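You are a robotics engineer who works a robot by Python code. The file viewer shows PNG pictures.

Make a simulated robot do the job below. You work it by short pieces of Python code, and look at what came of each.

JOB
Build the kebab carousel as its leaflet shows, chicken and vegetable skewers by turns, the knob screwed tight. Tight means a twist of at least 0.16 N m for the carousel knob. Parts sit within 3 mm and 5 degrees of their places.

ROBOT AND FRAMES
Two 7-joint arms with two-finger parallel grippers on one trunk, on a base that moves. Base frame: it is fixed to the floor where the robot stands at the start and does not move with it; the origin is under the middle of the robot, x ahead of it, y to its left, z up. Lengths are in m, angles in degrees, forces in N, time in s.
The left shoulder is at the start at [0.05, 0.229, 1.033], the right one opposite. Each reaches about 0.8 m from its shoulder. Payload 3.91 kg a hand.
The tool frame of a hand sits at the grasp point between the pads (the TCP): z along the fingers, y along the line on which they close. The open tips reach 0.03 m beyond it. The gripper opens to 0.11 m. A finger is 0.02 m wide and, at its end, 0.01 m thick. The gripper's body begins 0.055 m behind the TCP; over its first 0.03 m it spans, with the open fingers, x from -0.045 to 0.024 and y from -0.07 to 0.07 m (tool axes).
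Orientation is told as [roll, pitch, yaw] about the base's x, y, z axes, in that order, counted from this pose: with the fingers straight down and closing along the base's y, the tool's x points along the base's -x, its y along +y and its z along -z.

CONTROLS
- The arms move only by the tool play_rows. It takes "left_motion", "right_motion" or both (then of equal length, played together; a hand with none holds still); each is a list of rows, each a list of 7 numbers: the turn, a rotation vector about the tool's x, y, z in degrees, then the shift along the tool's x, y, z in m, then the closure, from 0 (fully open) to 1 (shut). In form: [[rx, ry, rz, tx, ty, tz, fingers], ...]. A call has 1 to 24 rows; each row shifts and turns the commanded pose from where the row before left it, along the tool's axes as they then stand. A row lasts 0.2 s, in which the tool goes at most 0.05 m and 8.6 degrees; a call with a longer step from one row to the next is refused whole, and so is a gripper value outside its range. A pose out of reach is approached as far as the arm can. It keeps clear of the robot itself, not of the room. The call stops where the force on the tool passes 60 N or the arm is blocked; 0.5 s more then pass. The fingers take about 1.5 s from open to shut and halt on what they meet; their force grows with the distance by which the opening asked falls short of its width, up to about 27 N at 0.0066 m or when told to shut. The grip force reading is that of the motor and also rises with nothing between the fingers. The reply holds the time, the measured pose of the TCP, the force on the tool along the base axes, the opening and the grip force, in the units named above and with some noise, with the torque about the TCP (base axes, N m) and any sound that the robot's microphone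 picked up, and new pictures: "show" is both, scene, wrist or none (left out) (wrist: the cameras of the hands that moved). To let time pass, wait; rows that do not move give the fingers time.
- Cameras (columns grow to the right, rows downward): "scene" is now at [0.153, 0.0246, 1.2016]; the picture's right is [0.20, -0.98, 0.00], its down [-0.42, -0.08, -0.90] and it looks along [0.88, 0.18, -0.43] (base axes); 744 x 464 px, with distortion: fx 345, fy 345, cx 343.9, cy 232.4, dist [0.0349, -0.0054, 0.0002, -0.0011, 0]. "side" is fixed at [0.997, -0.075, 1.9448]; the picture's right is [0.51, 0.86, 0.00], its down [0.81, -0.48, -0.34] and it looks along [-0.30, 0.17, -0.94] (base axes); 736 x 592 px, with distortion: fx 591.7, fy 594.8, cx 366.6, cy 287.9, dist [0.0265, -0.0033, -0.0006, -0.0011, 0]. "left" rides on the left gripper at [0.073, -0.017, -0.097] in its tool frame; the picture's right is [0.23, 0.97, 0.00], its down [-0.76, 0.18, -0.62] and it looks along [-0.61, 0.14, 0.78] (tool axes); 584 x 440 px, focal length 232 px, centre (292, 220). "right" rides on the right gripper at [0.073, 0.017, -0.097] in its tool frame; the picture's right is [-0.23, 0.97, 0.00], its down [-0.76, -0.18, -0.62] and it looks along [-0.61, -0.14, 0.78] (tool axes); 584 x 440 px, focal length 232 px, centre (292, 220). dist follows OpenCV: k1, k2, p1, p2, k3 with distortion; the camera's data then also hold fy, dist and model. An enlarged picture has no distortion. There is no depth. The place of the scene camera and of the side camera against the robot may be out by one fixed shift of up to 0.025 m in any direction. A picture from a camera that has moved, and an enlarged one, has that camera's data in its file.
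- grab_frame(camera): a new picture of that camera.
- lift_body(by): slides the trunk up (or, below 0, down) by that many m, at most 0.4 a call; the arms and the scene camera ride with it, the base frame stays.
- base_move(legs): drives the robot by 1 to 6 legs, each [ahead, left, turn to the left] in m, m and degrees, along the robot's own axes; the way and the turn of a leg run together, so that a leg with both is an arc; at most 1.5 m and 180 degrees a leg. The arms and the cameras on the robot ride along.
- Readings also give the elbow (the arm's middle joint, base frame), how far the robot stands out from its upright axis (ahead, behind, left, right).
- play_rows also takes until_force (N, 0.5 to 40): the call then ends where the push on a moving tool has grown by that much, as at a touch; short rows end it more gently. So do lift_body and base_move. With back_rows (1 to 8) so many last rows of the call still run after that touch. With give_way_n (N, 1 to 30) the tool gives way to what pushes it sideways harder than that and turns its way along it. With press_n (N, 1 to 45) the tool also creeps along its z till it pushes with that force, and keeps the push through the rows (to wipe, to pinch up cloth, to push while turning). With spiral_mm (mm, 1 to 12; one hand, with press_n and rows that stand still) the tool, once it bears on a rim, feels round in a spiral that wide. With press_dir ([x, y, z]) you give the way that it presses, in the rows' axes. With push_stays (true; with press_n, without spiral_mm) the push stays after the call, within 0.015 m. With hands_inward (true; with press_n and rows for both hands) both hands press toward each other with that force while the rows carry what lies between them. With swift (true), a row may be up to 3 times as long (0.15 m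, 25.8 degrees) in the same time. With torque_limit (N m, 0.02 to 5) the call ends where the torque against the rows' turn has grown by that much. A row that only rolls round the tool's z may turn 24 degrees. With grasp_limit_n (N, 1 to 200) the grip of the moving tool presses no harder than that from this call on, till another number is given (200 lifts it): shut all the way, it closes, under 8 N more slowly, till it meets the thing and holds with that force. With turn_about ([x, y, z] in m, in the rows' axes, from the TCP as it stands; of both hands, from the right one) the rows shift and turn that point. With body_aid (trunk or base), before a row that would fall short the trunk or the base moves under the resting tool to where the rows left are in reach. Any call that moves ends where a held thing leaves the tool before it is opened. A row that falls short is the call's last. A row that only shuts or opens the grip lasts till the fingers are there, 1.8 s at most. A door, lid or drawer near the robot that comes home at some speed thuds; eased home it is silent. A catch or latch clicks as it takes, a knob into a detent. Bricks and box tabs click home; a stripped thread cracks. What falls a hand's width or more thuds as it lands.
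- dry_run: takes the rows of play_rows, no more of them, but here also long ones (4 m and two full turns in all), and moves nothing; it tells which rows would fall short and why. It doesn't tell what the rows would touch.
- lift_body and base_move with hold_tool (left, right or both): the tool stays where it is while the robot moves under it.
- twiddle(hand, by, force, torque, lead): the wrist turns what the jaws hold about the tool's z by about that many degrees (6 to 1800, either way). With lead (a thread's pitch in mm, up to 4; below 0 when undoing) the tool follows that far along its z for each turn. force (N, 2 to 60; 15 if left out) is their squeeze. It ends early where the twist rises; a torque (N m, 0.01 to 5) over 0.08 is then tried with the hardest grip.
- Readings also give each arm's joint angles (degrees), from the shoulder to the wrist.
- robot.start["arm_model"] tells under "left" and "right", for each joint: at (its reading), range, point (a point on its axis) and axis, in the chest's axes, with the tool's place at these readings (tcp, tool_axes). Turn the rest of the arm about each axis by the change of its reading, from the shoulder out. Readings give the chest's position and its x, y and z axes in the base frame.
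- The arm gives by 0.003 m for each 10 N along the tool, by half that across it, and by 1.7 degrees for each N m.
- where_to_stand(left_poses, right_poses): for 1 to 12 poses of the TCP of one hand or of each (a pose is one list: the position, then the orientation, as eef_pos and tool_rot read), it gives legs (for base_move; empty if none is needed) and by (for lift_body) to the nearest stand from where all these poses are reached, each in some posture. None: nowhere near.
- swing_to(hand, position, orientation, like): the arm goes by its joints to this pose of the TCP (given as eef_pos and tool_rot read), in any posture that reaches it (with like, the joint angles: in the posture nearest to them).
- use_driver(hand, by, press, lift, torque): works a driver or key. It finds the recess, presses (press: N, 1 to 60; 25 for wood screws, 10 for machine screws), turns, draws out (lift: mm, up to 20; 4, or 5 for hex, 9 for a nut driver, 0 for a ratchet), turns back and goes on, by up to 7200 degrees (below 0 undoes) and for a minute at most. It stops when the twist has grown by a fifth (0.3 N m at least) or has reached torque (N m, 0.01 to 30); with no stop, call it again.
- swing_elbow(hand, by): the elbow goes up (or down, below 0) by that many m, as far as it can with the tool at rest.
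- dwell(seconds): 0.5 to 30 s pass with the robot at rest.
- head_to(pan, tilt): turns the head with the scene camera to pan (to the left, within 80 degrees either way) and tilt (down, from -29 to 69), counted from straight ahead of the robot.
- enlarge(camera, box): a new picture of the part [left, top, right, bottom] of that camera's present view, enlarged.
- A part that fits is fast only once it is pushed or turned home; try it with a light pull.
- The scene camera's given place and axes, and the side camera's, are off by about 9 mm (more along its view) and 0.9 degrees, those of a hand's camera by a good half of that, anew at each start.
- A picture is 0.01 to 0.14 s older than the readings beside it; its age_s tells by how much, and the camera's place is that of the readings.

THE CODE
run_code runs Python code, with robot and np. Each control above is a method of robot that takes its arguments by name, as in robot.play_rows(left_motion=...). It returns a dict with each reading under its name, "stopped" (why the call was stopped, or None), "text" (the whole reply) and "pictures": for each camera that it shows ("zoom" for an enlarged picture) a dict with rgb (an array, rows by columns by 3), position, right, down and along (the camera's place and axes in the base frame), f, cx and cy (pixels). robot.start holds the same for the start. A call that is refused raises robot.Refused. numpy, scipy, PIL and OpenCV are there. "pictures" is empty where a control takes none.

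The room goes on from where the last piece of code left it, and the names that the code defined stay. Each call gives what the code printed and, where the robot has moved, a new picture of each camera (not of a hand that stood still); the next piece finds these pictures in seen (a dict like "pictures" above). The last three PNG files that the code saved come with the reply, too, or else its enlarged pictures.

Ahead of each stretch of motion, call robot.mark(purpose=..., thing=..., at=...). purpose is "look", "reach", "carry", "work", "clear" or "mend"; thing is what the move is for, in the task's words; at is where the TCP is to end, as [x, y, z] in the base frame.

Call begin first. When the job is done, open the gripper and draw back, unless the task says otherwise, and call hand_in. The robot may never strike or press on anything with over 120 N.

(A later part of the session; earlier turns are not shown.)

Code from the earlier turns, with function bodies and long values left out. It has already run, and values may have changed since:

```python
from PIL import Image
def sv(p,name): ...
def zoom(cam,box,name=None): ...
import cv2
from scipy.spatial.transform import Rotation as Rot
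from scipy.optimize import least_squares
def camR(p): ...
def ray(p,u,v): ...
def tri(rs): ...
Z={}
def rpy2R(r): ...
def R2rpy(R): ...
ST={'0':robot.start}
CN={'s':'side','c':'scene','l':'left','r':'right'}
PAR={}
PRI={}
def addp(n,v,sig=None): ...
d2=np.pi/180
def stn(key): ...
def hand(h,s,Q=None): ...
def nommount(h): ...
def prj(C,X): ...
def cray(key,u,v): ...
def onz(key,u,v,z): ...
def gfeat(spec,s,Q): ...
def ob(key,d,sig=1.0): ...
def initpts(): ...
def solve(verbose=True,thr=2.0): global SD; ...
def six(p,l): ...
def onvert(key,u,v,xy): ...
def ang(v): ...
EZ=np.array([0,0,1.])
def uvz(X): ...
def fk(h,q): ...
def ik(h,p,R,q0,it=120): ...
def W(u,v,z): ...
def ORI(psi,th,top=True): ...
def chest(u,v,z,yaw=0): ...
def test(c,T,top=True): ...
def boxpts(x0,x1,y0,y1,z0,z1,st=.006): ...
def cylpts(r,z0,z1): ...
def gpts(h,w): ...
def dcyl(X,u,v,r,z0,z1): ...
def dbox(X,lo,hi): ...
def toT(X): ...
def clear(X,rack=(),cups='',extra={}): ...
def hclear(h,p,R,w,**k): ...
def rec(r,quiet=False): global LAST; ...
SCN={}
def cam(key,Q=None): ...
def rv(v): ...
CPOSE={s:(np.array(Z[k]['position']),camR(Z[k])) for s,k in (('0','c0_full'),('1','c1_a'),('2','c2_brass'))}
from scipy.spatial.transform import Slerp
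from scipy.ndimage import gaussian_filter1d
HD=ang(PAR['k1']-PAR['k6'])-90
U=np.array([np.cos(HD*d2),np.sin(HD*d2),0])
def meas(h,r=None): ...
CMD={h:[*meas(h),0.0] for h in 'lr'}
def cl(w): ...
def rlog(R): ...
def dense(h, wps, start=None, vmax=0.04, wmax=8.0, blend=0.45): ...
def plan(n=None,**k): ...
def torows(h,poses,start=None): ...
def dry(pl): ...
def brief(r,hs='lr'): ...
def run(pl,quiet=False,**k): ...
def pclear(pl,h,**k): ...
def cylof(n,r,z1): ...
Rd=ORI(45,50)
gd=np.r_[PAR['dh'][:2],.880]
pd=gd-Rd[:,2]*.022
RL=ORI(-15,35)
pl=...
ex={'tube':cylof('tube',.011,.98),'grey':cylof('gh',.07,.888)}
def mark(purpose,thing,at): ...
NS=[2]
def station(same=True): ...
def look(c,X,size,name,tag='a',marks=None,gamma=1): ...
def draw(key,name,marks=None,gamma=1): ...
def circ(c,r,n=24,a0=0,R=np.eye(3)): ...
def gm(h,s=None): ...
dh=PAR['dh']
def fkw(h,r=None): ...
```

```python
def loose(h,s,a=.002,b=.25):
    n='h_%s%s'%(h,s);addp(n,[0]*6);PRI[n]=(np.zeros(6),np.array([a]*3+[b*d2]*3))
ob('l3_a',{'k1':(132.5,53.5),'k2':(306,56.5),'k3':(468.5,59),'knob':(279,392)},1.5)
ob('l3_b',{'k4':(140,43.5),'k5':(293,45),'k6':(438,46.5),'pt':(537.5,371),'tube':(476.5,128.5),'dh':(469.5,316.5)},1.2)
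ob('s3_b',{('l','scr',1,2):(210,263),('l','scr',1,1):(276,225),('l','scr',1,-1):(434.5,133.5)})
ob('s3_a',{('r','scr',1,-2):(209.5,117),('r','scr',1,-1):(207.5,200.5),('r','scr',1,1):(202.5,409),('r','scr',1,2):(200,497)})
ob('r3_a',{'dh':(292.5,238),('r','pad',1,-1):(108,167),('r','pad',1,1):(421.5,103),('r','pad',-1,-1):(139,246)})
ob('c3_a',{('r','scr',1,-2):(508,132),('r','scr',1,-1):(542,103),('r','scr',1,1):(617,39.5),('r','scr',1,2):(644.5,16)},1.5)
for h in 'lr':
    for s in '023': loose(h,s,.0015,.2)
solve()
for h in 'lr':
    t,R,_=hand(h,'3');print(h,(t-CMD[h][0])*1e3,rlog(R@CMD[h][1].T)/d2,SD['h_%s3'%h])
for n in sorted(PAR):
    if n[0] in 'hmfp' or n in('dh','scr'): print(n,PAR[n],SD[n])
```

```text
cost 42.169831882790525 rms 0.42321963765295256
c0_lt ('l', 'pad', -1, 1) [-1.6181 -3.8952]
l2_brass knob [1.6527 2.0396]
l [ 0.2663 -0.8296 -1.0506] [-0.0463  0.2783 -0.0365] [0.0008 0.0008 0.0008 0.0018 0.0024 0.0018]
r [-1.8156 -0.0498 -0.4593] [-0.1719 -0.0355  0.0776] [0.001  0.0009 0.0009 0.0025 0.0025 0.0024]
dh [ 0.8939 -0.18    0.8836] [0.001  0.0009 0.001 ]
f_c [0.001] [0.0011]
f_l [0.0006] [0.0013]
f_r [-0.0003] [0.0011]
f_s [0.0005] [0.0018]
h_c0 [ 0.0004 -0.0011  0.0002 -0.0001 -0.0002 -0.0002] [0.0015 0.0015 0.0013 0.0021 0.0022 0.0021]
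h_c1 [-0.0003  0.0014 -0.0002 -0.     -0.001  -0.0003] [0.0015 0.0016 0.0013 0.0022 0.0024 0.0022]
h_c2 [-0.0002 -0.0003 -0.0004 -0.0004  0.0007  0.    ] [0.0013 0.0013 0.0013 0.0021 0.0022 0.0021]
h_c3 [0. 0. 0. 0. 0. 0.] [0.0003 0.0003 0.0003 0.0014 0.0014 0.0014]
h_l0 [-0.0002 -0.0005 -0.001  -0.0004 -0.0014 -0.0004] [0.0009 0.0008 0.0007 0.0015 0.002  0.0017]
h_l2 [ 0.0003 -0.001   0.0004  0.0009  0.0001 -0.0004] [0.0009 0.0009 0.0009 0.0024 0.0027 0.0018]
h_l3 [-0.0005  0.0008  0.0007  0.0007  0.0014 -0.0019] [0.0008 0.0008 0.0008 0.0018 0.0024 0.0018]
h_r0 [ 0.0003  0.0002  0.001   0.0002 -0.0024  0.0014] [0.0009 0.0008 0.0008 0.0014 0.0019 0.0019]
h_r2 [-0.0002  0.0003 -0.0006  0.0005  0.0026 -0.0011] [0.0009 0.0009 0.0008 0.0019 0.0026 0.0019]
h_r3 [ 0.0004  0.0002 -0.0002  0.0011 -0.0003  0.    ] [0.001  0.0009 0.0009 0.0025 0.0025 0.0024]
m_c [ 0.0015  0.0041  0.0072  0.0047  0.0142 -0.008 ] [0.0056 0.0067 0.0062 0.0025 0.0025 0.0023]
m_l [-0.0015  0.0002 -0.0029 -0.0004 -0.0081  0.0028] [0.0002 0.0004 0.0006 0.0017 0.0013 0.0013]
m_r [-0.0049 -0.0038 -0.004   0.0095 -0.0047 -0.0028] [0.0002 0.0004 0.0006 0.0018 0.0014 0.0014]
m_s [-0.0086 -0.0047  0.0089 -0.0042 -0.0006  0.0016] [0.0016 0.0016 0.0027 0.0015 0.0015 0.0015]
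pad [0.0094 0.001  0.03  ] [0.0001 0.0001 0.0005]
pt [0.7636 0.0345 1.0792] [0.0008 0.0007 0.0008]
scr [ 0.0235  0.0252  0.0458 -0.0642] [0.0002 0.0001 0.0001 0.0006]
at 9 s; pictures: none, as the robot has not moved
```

```python
pt=PAR['pt'].copy();HD=ang(PAR['k1']-PAR['k6'])-90
U=np.array([np.cos(HD*d2),np.sin(HD*d2),0]);V=np.array([-U[1],U[0],0]);print(HD)
RACK={i:tuple(uvz(PAR['k%d'%i])[:2]) for i in range(1,7)}
OFF={}
def setoff(h,s=None):
    t,R,_=hand(h,s or str(NS[0]));OFF[h]=(t-CMD[h][0],R@CMD[h][1].T);print('OFF',h,OFF[h][0]*1e3,rlog(OFF[h][1])/d2)
for h in 'lr': setoff(h)
def at(h,X,R,L,g=None,v=None):
    # waypoint that puts the tool point L at X with true orientation R
    w=(np.array(X)-R@np.array(L,float)-OFF[h][0],OFF[h][1].T@R,g);return w+((v,) if v else ())
def grip(h,g,**k):
    r=rec(robot.play_rows(**{CN[h]+'_motion':[[0,0,0,0,0,0,float(g)]]},**k),True);CMD[h][2]=g;brief(r,h);return r
Rd=ORI(45,50);gd=np.r_[PAR['dh'][:2],.8798];Lg=[0,0,.022]
r=run(plan(r=[at('r',gd,Rd,Lg,cl(.046),.02)]))
r=grip('r',1.0)
station()
dh=PAR['dh']
look('r',dh,.08,'a.png',marks=[dh,circ(dh,.016),gm('r')])
look('c',dh,.22,'b.png',marks=[dh,circ(dh,.016),gm('r')])
look('s',meas('r')[0],.2,'c.png',marks=[dh,circ(dh,.016),gm('r')])
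```

```text
16.800661703024062
OFF l [ 0.2663 -0.8296 -1.0506] [-0.0463  0.2783 -0.0365]
OFF r [-1.8156 -0.0498 -0.4593] [-0.1719 -0.0355  0.0776]
t 9.6 stopped: None chest z 1.0327 ["right joints allow a turn about the tool's z of: [200.0, -160.0]"]
  r uvz [ 0.0514 -0.2558  0.894 ] err mm [-1.  -0.8 -0.4] deg [0.1  0.04 0.31] F [-0.4, 0.0, 0.7] T [0.0, -0.01, -0.02] w 0.0461 0.0 q [114.9, 60.6, -125.0, 104.8, -70.5, 24.9, -13.6]
t 10.4 stopped: None chest z 1.0327 ["right joints allow a turn about the tool's z of: [200.0, -160.0]"]
  r uvz [ 0.0511 -0.2558  0.894 ] err mm [-1.3 -0.8 -0.4] deg [ 0.06 -0.02 -0.27] F [0.1, -0.1, 0.4] T [-0.04, -0.01, -0.05] w 0.0318 26.6 q [115.3, 60.5, -125.5, 105.1, -71.3, 24.6, -12.4]
station 4
r4_a mark [295.3 220.9]
c4_a mark [377.6 234.5]
s4_a mark [437.7 292.9]
at 10 s; pictures: scene, right, side, a.png, b.png, c.png
```

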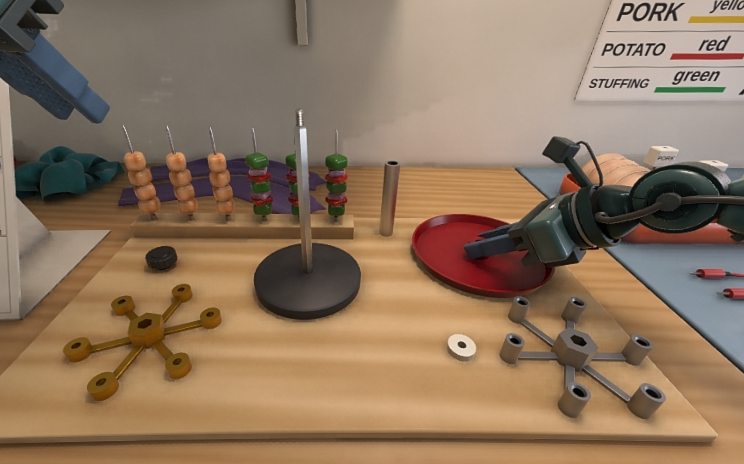

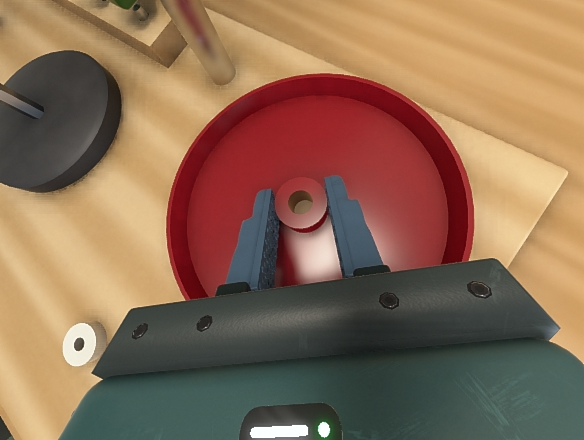

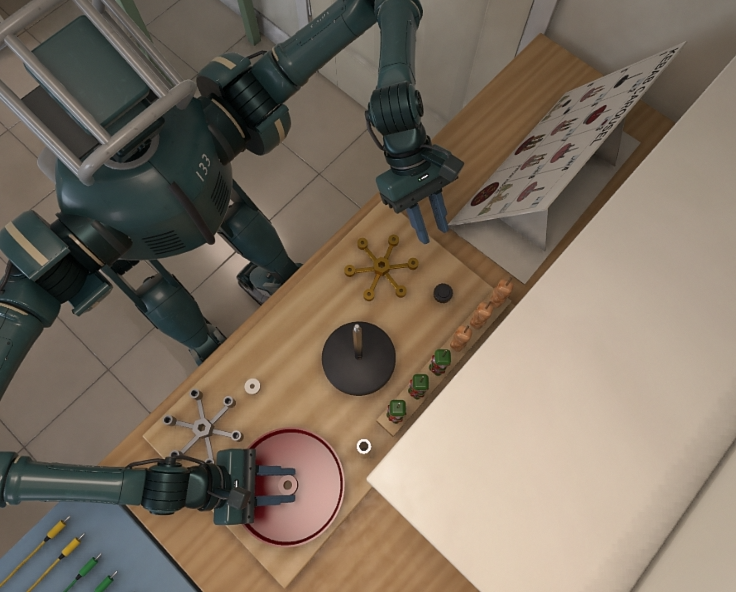

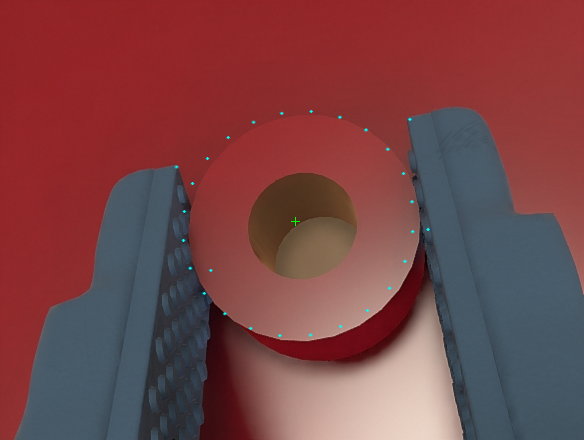

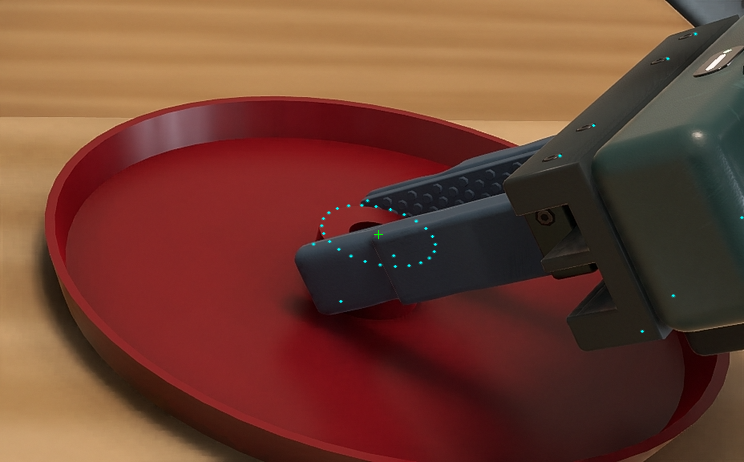

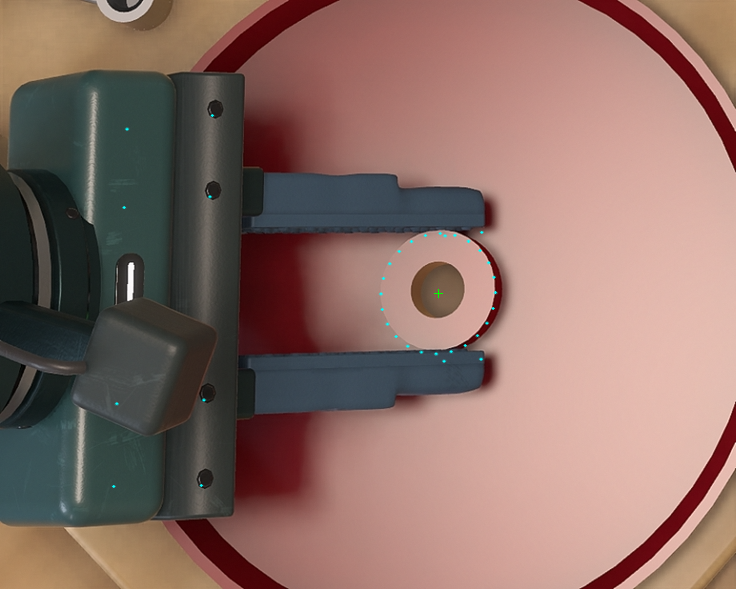

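```python
def fithand(h,obs,s=None,a=.002,b=.25,setof=True):
    # obs: list of (key, static point (array) or gripper feature tuple, uv, sigma)
    s=s or str(NS[0]);n='h_%s%s'%(h,s)
    def res(x,full=False):
        Q=dict(PAR);Q[n]=x
        o=[(prj(cam(k,Q),gfeat(X,s,Q) if isinstance(X,tuple) else X)-np.array(uv))/sg for k,X,uv,sg in obs]
        return o if full else np.concatenate(o+[x[:3]/a,x[3:]/(b*d2)])
    r=least_squares(res,np.zeros(6),x_scale=1e-3);PAR[n]=r.x
    print('fit',r.x[:3]*1e3,r.x[3:]/d2,'res',np.round(np.concatenate(res(r.x,True)),1))
    if setof:setoff(h,s)
def scr(key,h,l,sg=1.): return [(key,(h,'scr',1,i),uv,sg) for i,uv in zip((-2,-1,1,2),l) if uv is not None]
hub=onz('s4_a',437.5,289.5,dh[2])
fithand('r',scr('s4_a','r',[(215,108.5),(213,189.5),(208,393),(205.5,479)])+scr('c4_a','r',[(552,157),(585,127),(659.5,60),(688,35)],1.5)+[('r4_a',hub,(302.5,225.5),1.5)])
t,R,_=hand('r','4');Lhub=R.T@(hub-t);Rpart=R.T;print(Lhub)
Rd=R.copy()
Rp=rv(EZ*10*d2)@Rd
HT=dh[2]-.862
wps=[at('r',hub+EZ*.13-U*.01,Rd,Lhub),at('r',W(.03,-.15,1.105+HT),Rp,Lhub),at('r',W(0,0,1.10+HT),Rp,Lhub),at('r',W(0,0,1.086+HT),Rp,Lhub,None,.012)]
mark('carry','carousel drip tray',at('r',W(0,0,.879+HT),Rp,Lhub)[0])
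r=run(plan(r=wps,vmax=.035))
station()
h0=W(0,0,1.086+HT)
look('r',h0,.08,'a.png',marks=[h0,circ(h0,.016),gm('r')])
look('c',h0-V*.02,.27,'b.png',marks=[h0,circ(h0,.016),circ(h0-EZ*.007,.0957,48),gm('r')])
look('s',meas('r')[0],.2,'c.png',marks=[h0,circ(h0,.016),gm('r')])
```

```text
fit [-1.0819  1.6523 -0.3628] [-0.0391  0.0875  0.1193] res [ 0.7  0.3  0.5  0.4 -0.1 -0.3  0.1 -0.9  0.4  0.2  0.8 -0.   0.7 -0.   0.1  0.1 -0.1  0.2]
OFF r [-2.3464  0.888  -0.7634] [ 0.0257  0.0698 -0.1503]
[ 0.0027 -0.      0.0189]
t 14.0 stopped: None chest z 1.034 ["right joints allow a turn about the tool's z of: [210.0, -190.0]"]
  r uvz [-0.0073 -0.0142  1.1171] err mm [-0.1  0.6 -1.3] deg [ 0.06 -0.07 -0.35] F [-0.3, 0.4, -1.7] T [-0.04, 0.05, -0.01] w 0.0318 26.4 q [137.6, 27.2, -112.4, 98.4, -57.7, 38.1, 11.6]
station 5
r5_a mark [294.8 222.3]
c5_a mark [315.3 194.1]
s5_a mark [425.7 287.1]
at 14 s; pictures: scene, right, side, a.png, b.png, c.png
```

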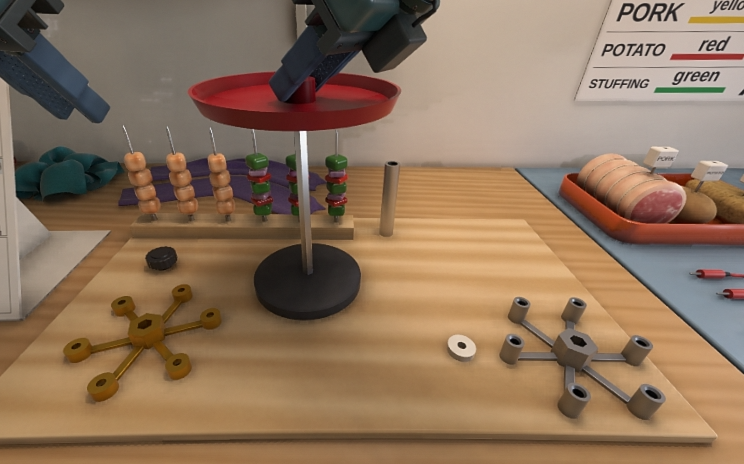

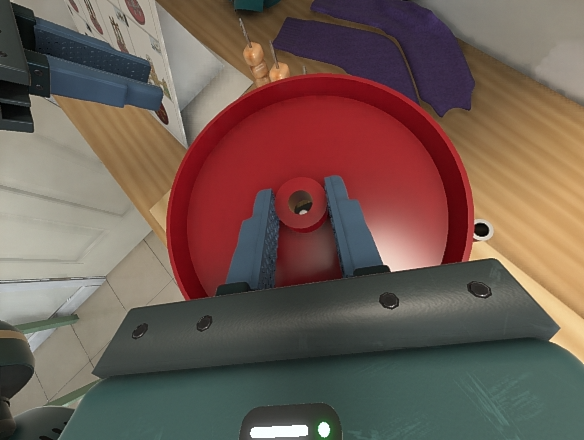

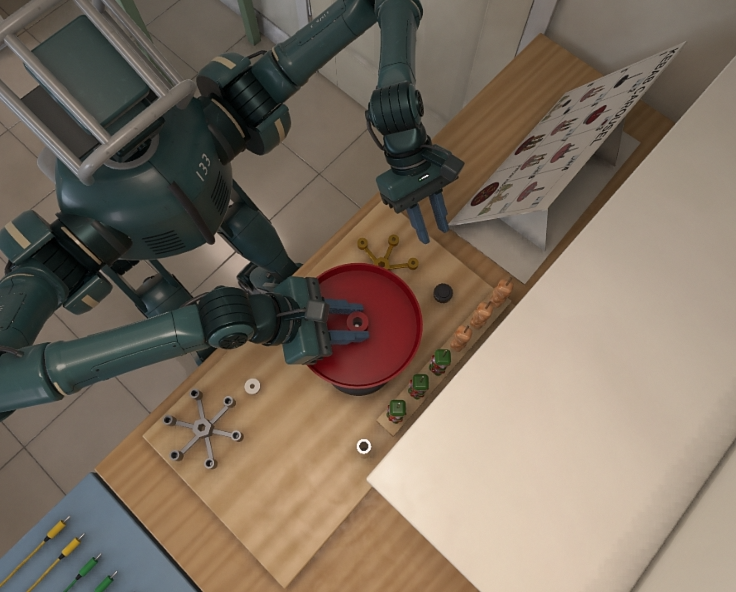

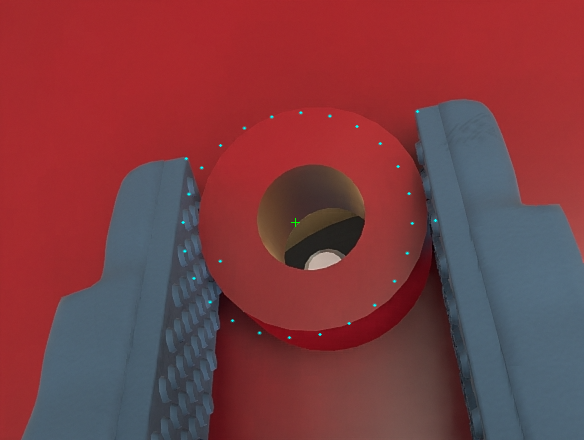

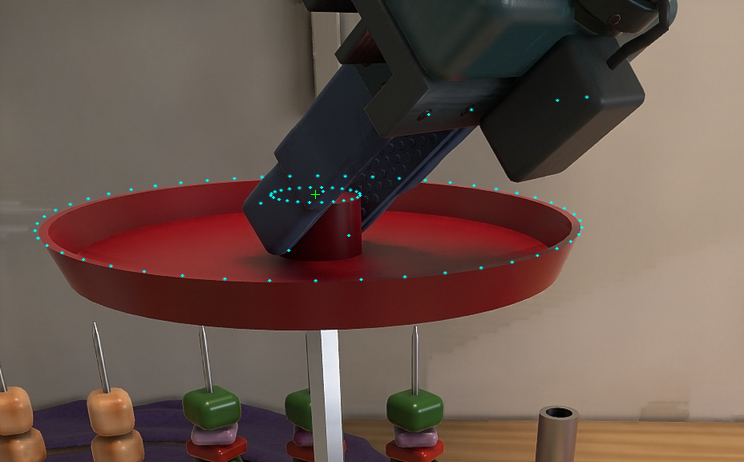

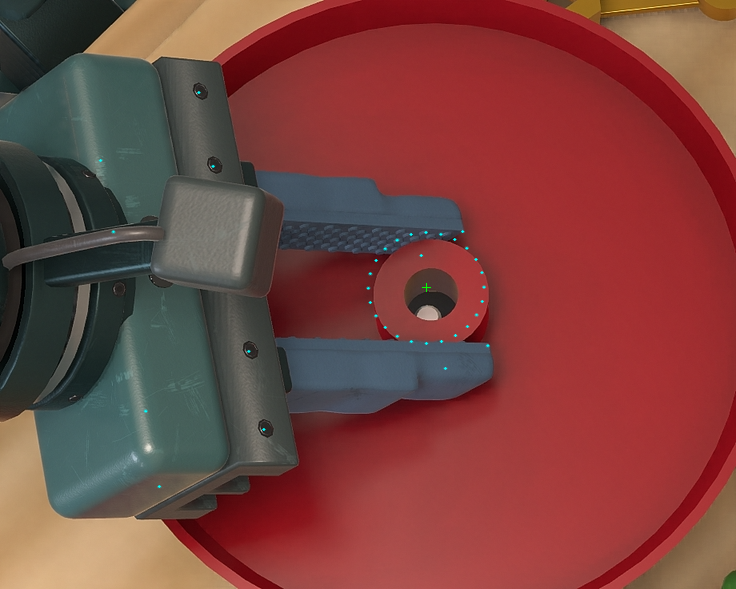

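```python
print(prj(cam('s5_a'),pt))
fithand('r',scr('s5_a','r',[(200.5,91),(214.5,164.5),(250.5,349.5),(265.5,428)])+[('r5_a',pt,(325.5,268),2)]+[('c5_a',('r','scr',-1,-2),(424.5,115),1.5),('c5_a',('r','scr',-1,-1),(467,110.5),1.5)])
t,R,_=hand('r','5');print(uvz(t+R@Lhub),uvz(onz('s5_a',430.5,294,(t+R@Lhub)[2])),rlog(R@Rpart)/d2, prj(cam('r5_a'),t+R@Lhub))
```

```text
[427.4141 315.741 ]
fit [-0.271   0.6169 -0.4934] [-0.0459  0.1447 -0.0591] res [ 0.2 -0.3  0.3 -0.  -0.1  0.  -0.1 -0.3  0.   0.5  0.6  0.2  0.9  0.1]
OFF r [-0.3873  1.2328 -1.794 ] [ 0.0128  0.0743 -0.4056]
[ 0.002  -0.0003  1.1066] [ 0.0021 -0.0003  1.1066] [-0.0126  0.0057  9.7448] [310.9902 217.0047]
at 14 s; pictures: none, as the robot has not moved
```

```python
Rp=R.copy()
r=run(plan(r=[at('r',W(0,0,1.079+HT),Rp,Lhub,None,.005),at('r',W(0,0,1.045+HT),Rp,Lhub,None,.005)],blend=0),until_force=5)
station()
h0=W(0,0,1.045+HT)
look('r',h0,.08,'a.png',marks=[pt])
look('s',meas('r')[0],.2,'c.png',marks=[pt,h0,circ(h0,.016)])
```

```text
t 16.2 stopped: None chest z 1.034 ["right joints allow a turn about the tool's z of: [220.0, -190.0]"]
  r uvz [-0.0089 -0.0122  1.0778] err mm [-0.2  2.3 -0.6] deg [ 0.06 -0.07 -0.35] F [0.5, 0.5, -2.8] T [-0.01, 0.01, 0.03] w 0.0318 26.5 q [136.7, 27.4, -116.4, 103.4, -62.8, 31.9, 15.7]
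station 6
r6_a mark [278.5 196.4]
s6_a mark [424.7 286.2]
s6_a mark [425.5 298.9]
at 16 s; pictures: scene, right, side, a.png, c.png
```

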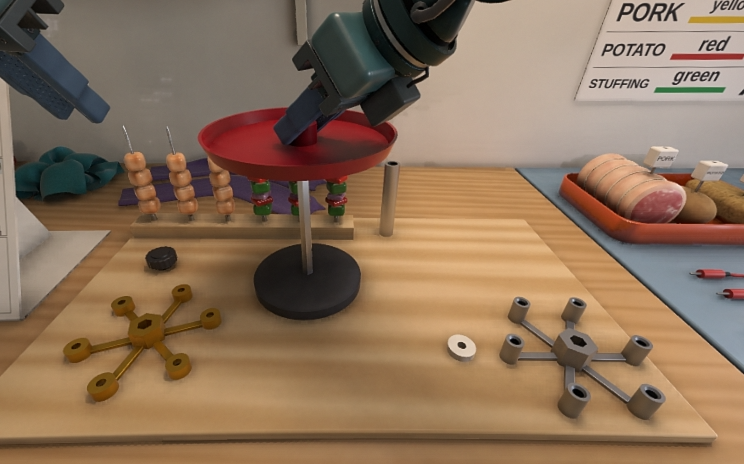

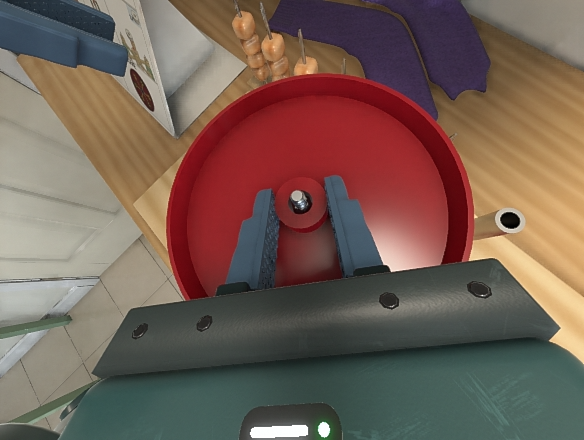

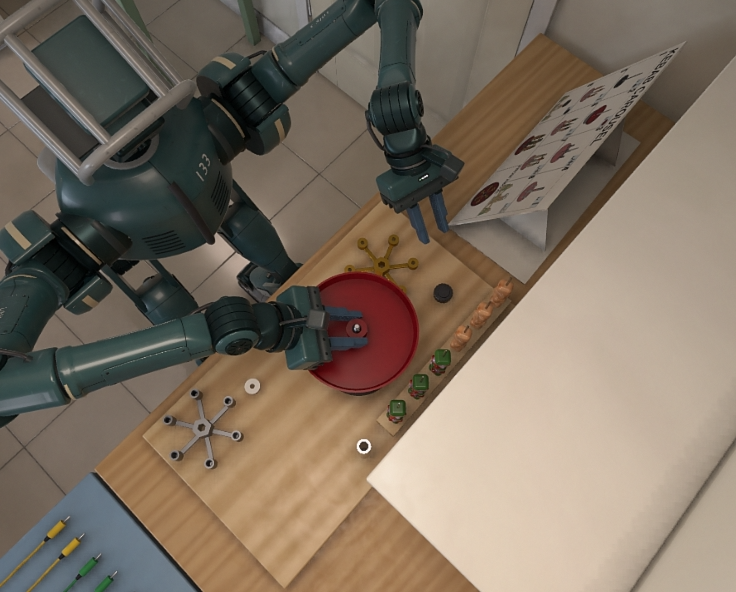

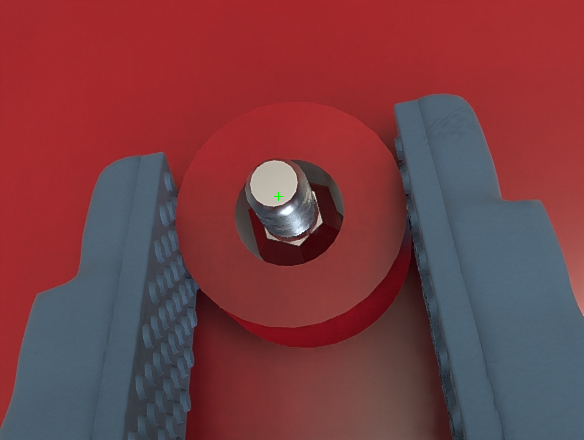

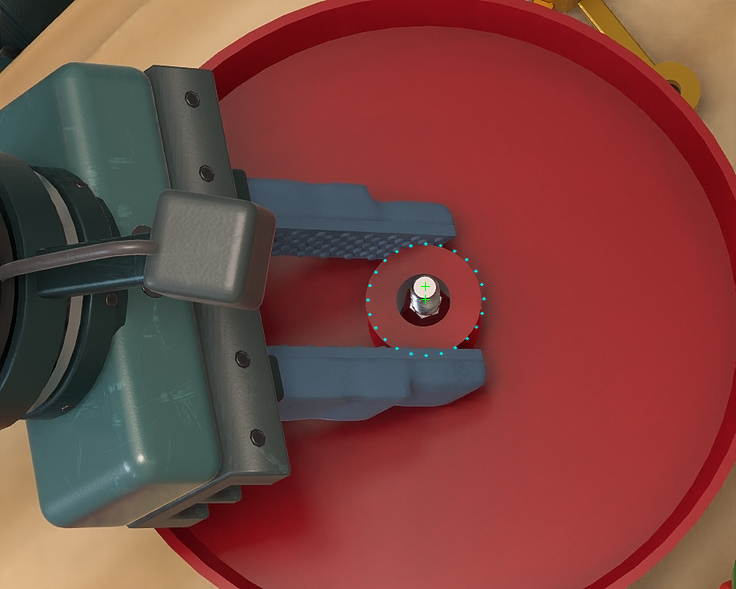

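```python
def run(pl,quiet=False,**k):
    N=len(next(iter(pl.values())));nc=int(np.ceil(N/24));b=np.round(np.linspace(0,N,nc+1)).astype(int)
    for a,e in zip(b[:-1],b[1:]):
        r=rec(robot.play_rows(**{CN[h]+'_motion':torows(h,ps[a:e]) for h,ps in pl.items()},**k),True)
        for h,ps in pl.items(): CMD[h]=[np.array(ps[e-1][0]),ps[e-1][1],ps[e-1][2]]
        if not quiet or r['stopped']: brief(r,''.join(pl))
        if r['stopped']:
            for h in pl: CMD[h][0]=meas(h)[0]-OFF[h][0]
            break
    return r
r=run(plan(r=[at('r',W(0,0,.876+HT),Rp,Lhub,None,.01)],blend=0),until_force=6,give_way_n=2)
station()
h0=W(0,0,.879+HT)
look('r',h0,.3,'a.png',marks=[h0])
look('c',h0,.3,'b.png',marks=[circ(h0-EZ*.008,.0957,48),gm('r')])
look('s',meas('r')[0],.24,'c.png',marks=[pt,h0,circ(h0,.016),gm('r')])
```

```text
t 23.6 stopped: stopped in row 17 (right hand): the force on the tool changed by as much as was asked; the commanded pose now lies on the row's line, as far along as the tool got chest z 1.0339 ["right joints allow a turn about the tool's z of: [200.0, -280.0]", "stopped in row 17 (right hand): the force on the tool changed by as much as was asked; the commanded pose now lies on the row's line, as far along as the tool got"]
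  r uvz [-0.0093 -0.0142  0.9109] err mm [-0.1  0.3  1.5] deg [ 0.06 -0.07 -0.35] F [0.8, -0.9, 1.0] T [0.07, 0.05, -0.02] w 0.0318 27.2 q [121.7, 24.6, -127.1, 112.1, -118.9, 17.6, 60.4]
station 7
r7_a mark [293.  220.5]
s7_a mark [412.8 140.7]
s7_a mark [421.8 292. ]
at 24 s; pictures: scene, right, side, a.png, b.png, c.png
```

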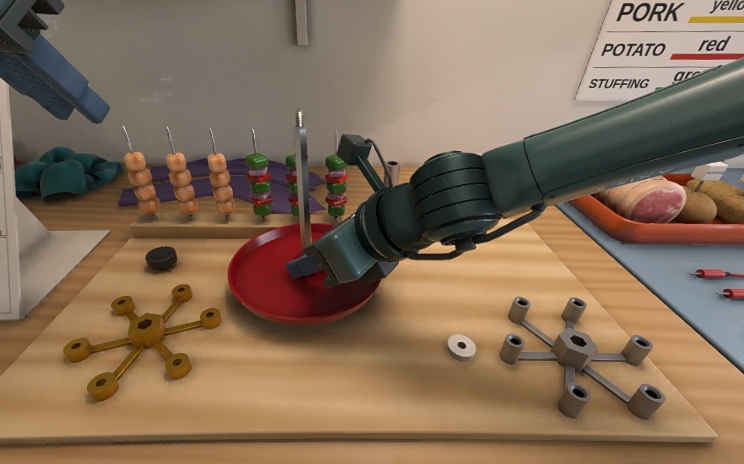

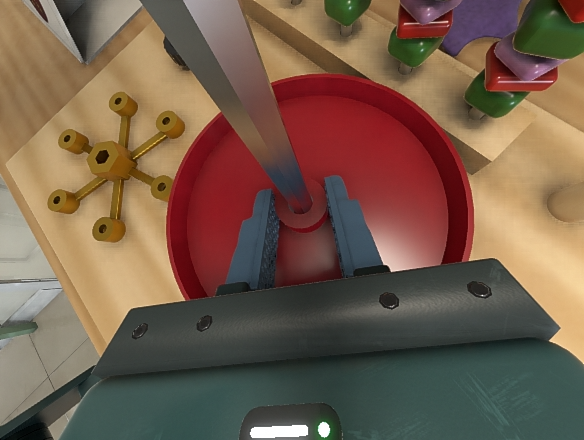

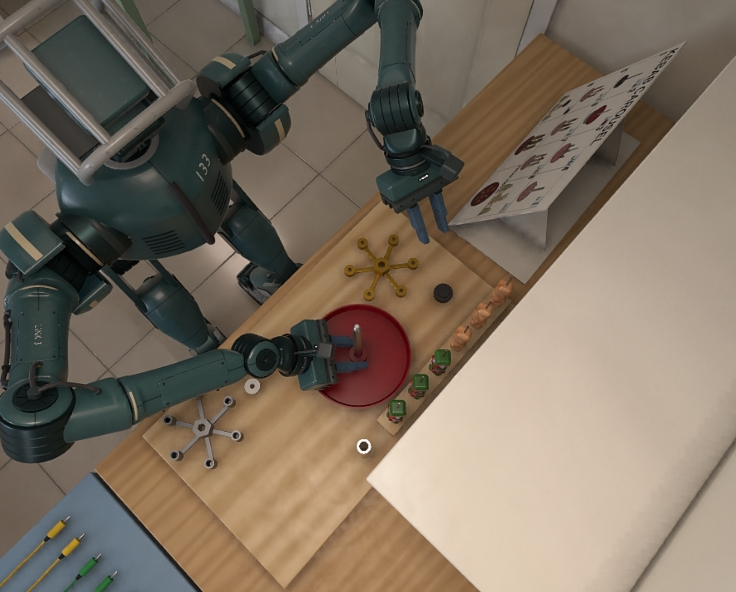

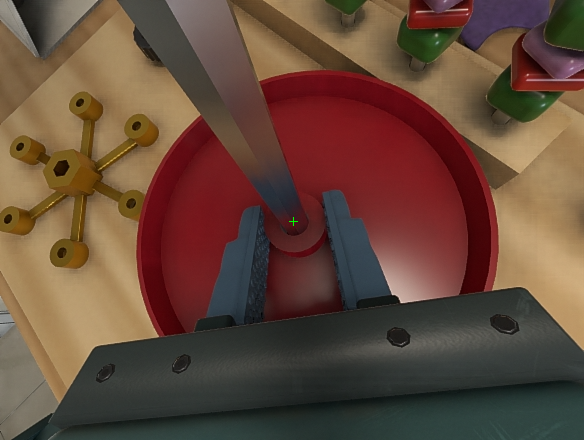

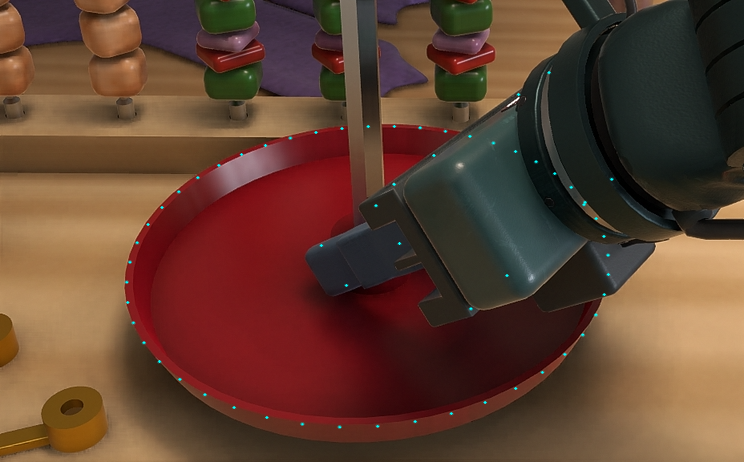

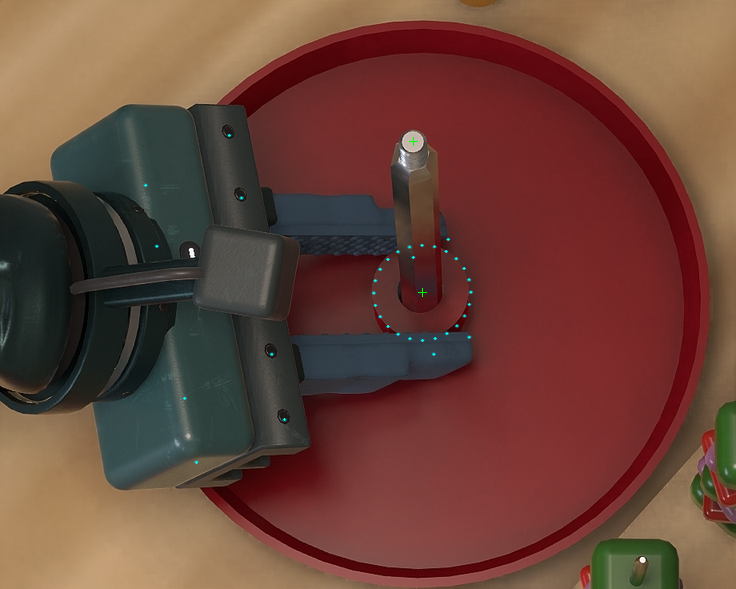

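```python
fithand('r',scr('s7_a','r',[(227.5,131.5),(240,194.5),(271,350),(283.5,416.5)])+[('r7_a',PAR[n],uv,1.) for n,uv in (('bh',(62.5,168.5)),('b4',(19,147)),('b3',(82.5,103.5)),('b2',(138,127)),('b0',(65.5,253)),('b5',(11,219)))]+[('c7_a',('r','scr',-1,-2),(471,309),20)])
t,R,_=hand('r','7');print('dish hub top',uvz(t+R@Lhub));ZD=(t+R@Lhub)[2]
gc=np.mean([PAR['g%d'%i] for i in range(6)],0);ga=np.mean([(ang(PAR['g%d'%i]-gc)-HD)%60 for i in range(6)]);print(uvz(gc),ga)
Rg=ORI(ga+30,50);gg=np.r_[gc[:2],.8825]
p0=CMD['r'][0];z0=CMD['r'][1][:,2]
CMD['r'][2]=cl(.048)
pl=plan(r=[(p0-z0*.035+EZ*.02,None,None,.03),at('r',gg+EZ*.07+V*.03,Rg,Lg),at('r',gg+EZ*.03,Rg,Lg,None,.025)])
dry(pl)
ex={'tube':cylof('tube',.011,.98),'dish':(0,0,.096,.86,.883)}
print(pclear(pl,'r',rack=range(1,7),extra=ex))
```

```text
fit [-7.3562 -6.0897 -6.9692] [-4.4427  8.889  -7.2749] res [ 17.2  -3.9   8.5  -1.5 -13.1   5.  -21.6   6.1  -7.2  13.4  38.2 -37.4  33.9  19.7  -9.1  78.4 -43.6 -12.7   3.  -51.9  -1.1  -0.1]
OFF r [-7.7436 -4.8569 -8.7632] [-4.4153  8.8021 -7.6222]
dish hub top [-0.0091 -0.0061  0.892 ]
[-0.1143 -0.2766  0.8877] 30.117178282540333
12 rows; every row is in reach
(0.0057, 'dish', 0)
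at 24 s; pictures: scene, side
```

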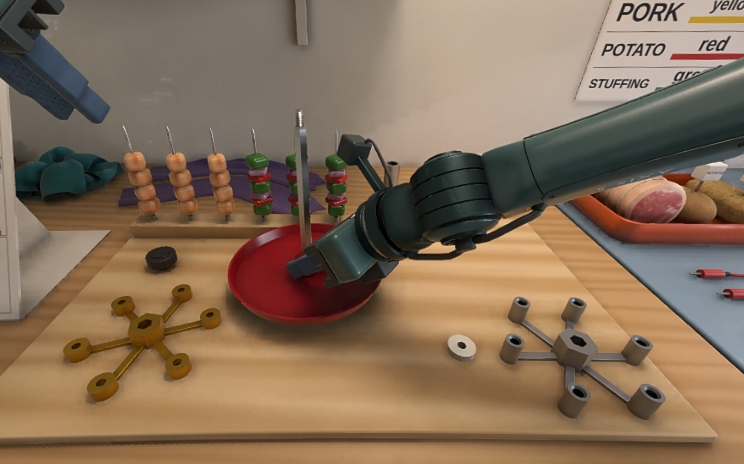

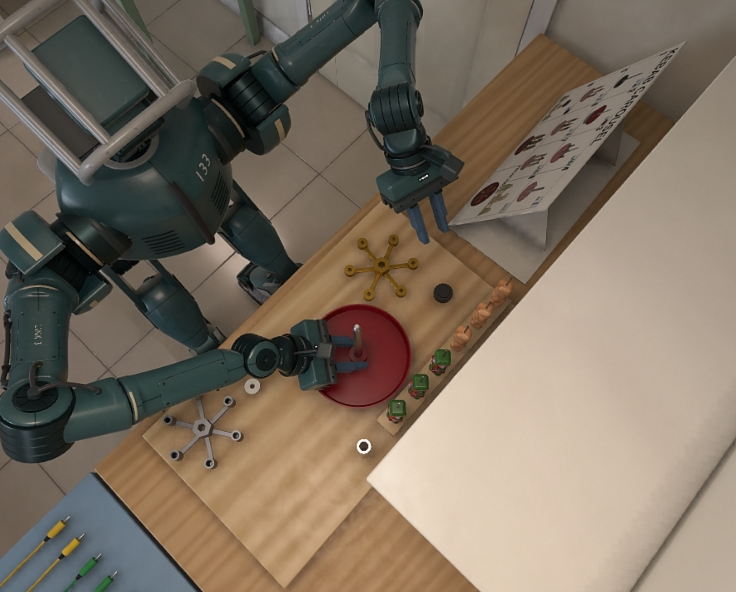

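```python
STATIC={n for n in PAR if len(PAR[n])==3 and n not in('pad','sh_c','dh')}
def near(key,uvs,sg=1.):
    C=cam(key);o=[]
    for uv in uvs:
        n=min((n for n in STATIC if (PAR[n]-C[0])@C[1][:,2]>0),key=lambda n:np.linalg.norm(prj(C,PAR[n])-uv));o.append((key,PAR[n],uv,sg));print(n,end=' ')
    return o
PAR['h_r7']=np.zeros(6)
fithand('r',scr('s7_a','r',[(227.5,131.5),(240,194.5),(271,350),(283.5,416.5)])+near('r7_a',[(62.5,168.5),(19,147),(82.5,103.5),(138,127),(65.5,253),(11,219)]))
t,R,_=hand('r','7');print('dish hub top',uvz(t+R@Lhub));ZD=(t+R@Lhub)[2]
assert np.linalg.norm(OFF['r'][0])<.004
pl=plan(r=[(p0-z0*.035+EZ*.02,None,None,.03),at('r',gg+EZ*.07+V*.03,Rg,Lg),at('r',gg+EZ*.025,Rg,Lg,None,.025)])
d=dry(pl)
print(pclear(pl,'r',rack=range(1,7),extra=ex))
assert 'every row' in d['text']
mark('clear','carousel drip tray',p0-z0*.035+EZ*.02)
grip('r',cl(.048))
mark('reach','carousel grey cup spider',at('r',gg,Rg,Lg)[0])
r=run(pl)
station()
look('r',PAR['gh'],.2,'a.png',marks=[np.array([PAR['g%d'%i] for i in range(6)]),PAR['gh']])
look('s',meas('r')[0],.22,'c.png',marks=[gm('r')])
look('c',W(0,0,.9),.27,'b.png',marks=[circ(W(0,0,.8995),.016),circ(W(0,0,.893),.0957,48)])
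```

```text
bh b5 b4 b3 b1 b0 fit [-0.5267  0.1431  2.6073] [0.0029 0.1128 0.0729] res [ 0.4 -0.2  0.1 -0.5 -0.3  0.5 -0.  -0.2  0.3  0.2  2.9  0.3 -1.2 -0.1 -0.6 -0.3 -1.6 -0.6 -0.8  0.1]
OFF r [-0.9141  1.3759  0.8133] [ 0.0618  0.0426 -0.2735]
dish hub top [-0.0005 -0.0006  0.9035]
13 rows; every row is in reach
(0.0051, 'dish', 0)
t 24.4 stopped: None chest z 1.034 ["right joints allow a turn about the tool's z of: [200.0, -280.0]"]
  r uvz [-0.0093 -0.0143  0.9109] err mm [-0.3  1.1 -1.8] deg [ 0.08 -0.01 -0.27] F [-0.5, 0.2, -0.6] T [0.02, 0.0, -0.02] w 0.0477 0.0 q [121.7, 24.6, -127.0, 112.1, -118.9, 17.7, 60.4]
t 27.2 stopped: None chest z 1.0341 ["right joints allow a turn about the tool's z of: [200.0, -140.0]"]
  r uvz [-0.1253 -0.2899  0.9183] err mm [-3.8  1.9 -2.5] deg [ 0.16  0.02 -0.19] F [-0.8, 0.2, -0.1] T [0.0, 0.0, 0.0] w 0.0477 0.1 q [125.2, 96.2, -121.7, 130.9, -65.9, 50.2, -32.7]
station 8
r8_a mark [292.5 220.7]
at 27 s; pictures: scene, right, side, a.png, c.png, b.png
```

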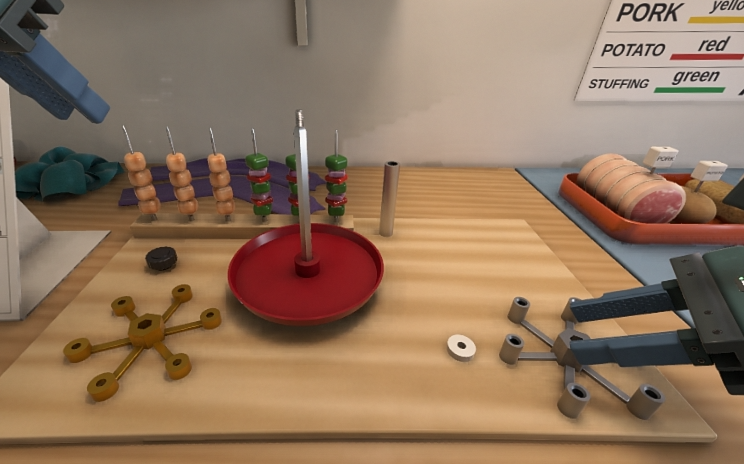

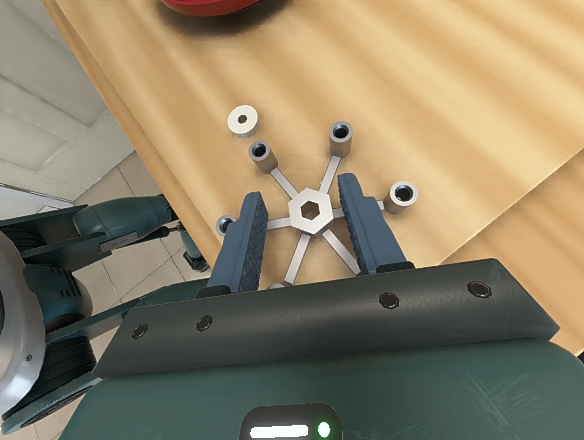

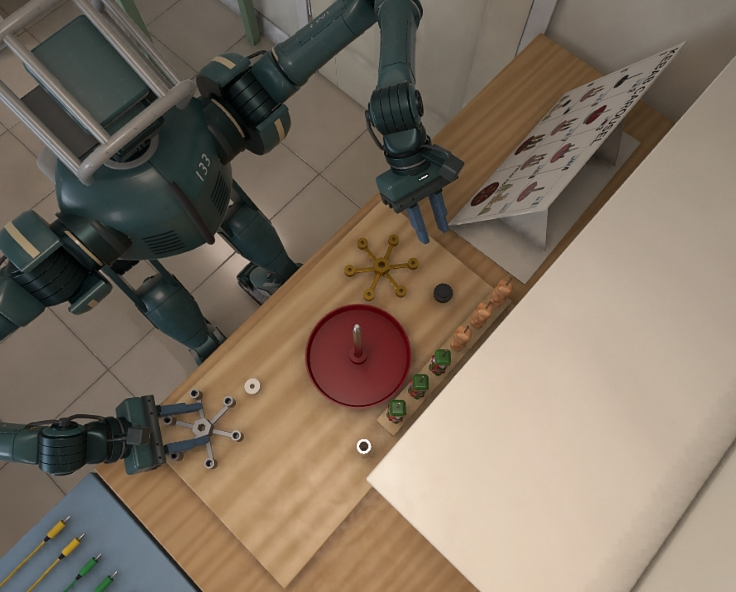

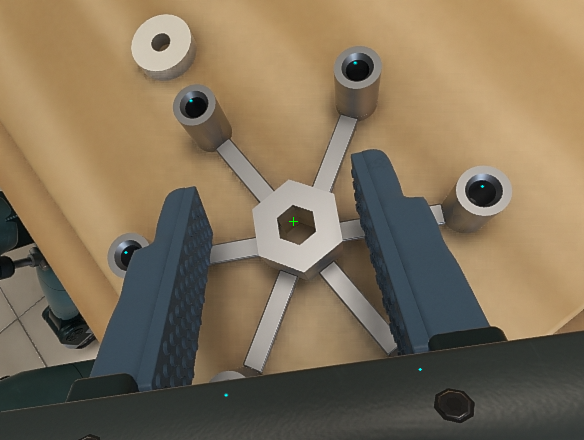

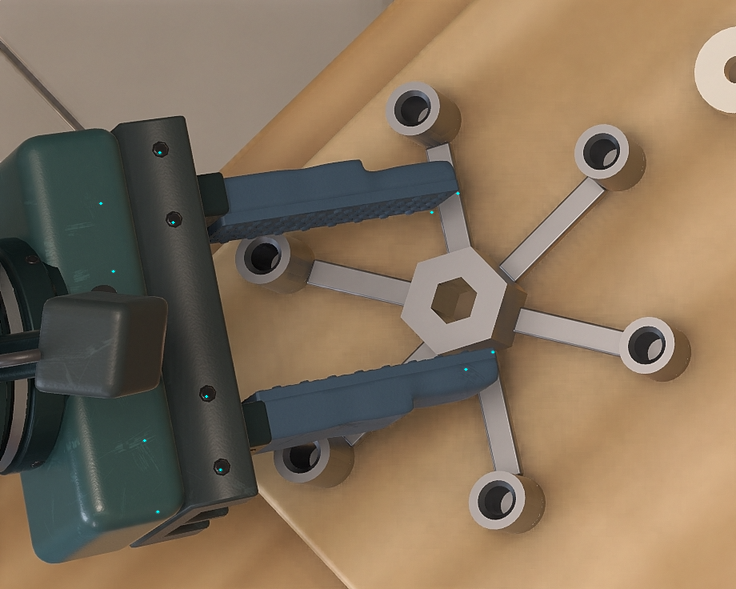

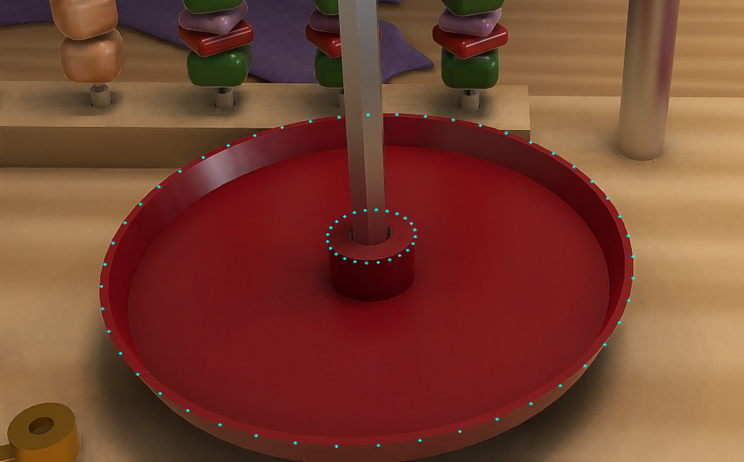

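```python
_cam=cam
def cam(key,Q=None):
    C=_cam(key,Q)
    if key[0]=='c' and stn(key) in SCN:
        s=stn(key);dz=ST[s]['chest position'][2]-ST[SCN[s]]['chest position'][2]
        return (C[0]+EZ*dz,)+C[1:]
    return C
fithand('r',scr('s8_a','r',[(160.5,149.5),(174,218.5),(207.5,393),(222,466.5)])+near('r8_a',[(160.5,42.5),(194.5,104.5),(357.5,67),(483,190.5),(296.5,225)]))
r=run(plan(r=[at('r',gg,Rg,Lg,cl(.04),.02)]))
grip('r',1.0)
station()
look('r',PAR['gh'],.2,'a.png',marks=[np.array([PAR['g%d'%i] for i in range(6)]),PAR['gh']])
look('s',meas('r')[0],.22,'c.png',marks=[gm('r'),np.array([PAR['g%d'%i] for i in range(6)])])
look('c',meas('r')[0],.27,'b.png',marks=[gm('r'),np.array([PAR['g%d'%i] for i in range(6)]),PAR['wash']])
```

```text
wash g5 g4 g3 gh fit [-0.3006  1.1962  1.6685] [0.0733 0.1163 0.0754] res [-0.1 -0.6 -0.1  0.2  0.2  0.  -0.1 -0.2  0.3 -0.3 -0.4  0.2 -0.1  0.4  0.6 -0.1 -1.1 -0.3]
OFF r [-4.0782  3.0898 -0.8595] [ 0.2323  0.1369 -0.116 ]
t 28.3 stopped: None chest z 1.0341 ["right joints allow a turn about the tool's z of: [200.0, -130.0]"]
  r uvz [-0.1217 -0.2933  0.8954] err mm [-2.5  1.4 -2.1] deg [ 0.32  0.05 -0.11] F [0.4, 0.3, 1.0] T [-0.01, -0.03, 0.01] w 0.0395 0.0 q [122.2, 95.9, -124.0, 129.8, -66.7, 46.6, -36.2]
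t 29.0 stopped: None chest z 1.0341 ["right joints allow a turn about the tool's z of: [200.0, -130.0]"]
  r uvz [-0.1217 -0.2933  0.8953] err mm [-2.5  1.4 -2.2] deg [ 0.32  0.05 -0.11] F [-0.4, 0.3, -0.5] T [-0.03, 0.0, 0.01] w 0.0288 26.8 q [122.2, 95.9, -124.0, 129.8, -66.7, 46.6, -36.2]
station 9
r9_a mark [292.2 221.1]
c9_a mark [  8.3 242.5]
at 29 s; pictures: scene, right, side, a.png, c.png, b.png
```

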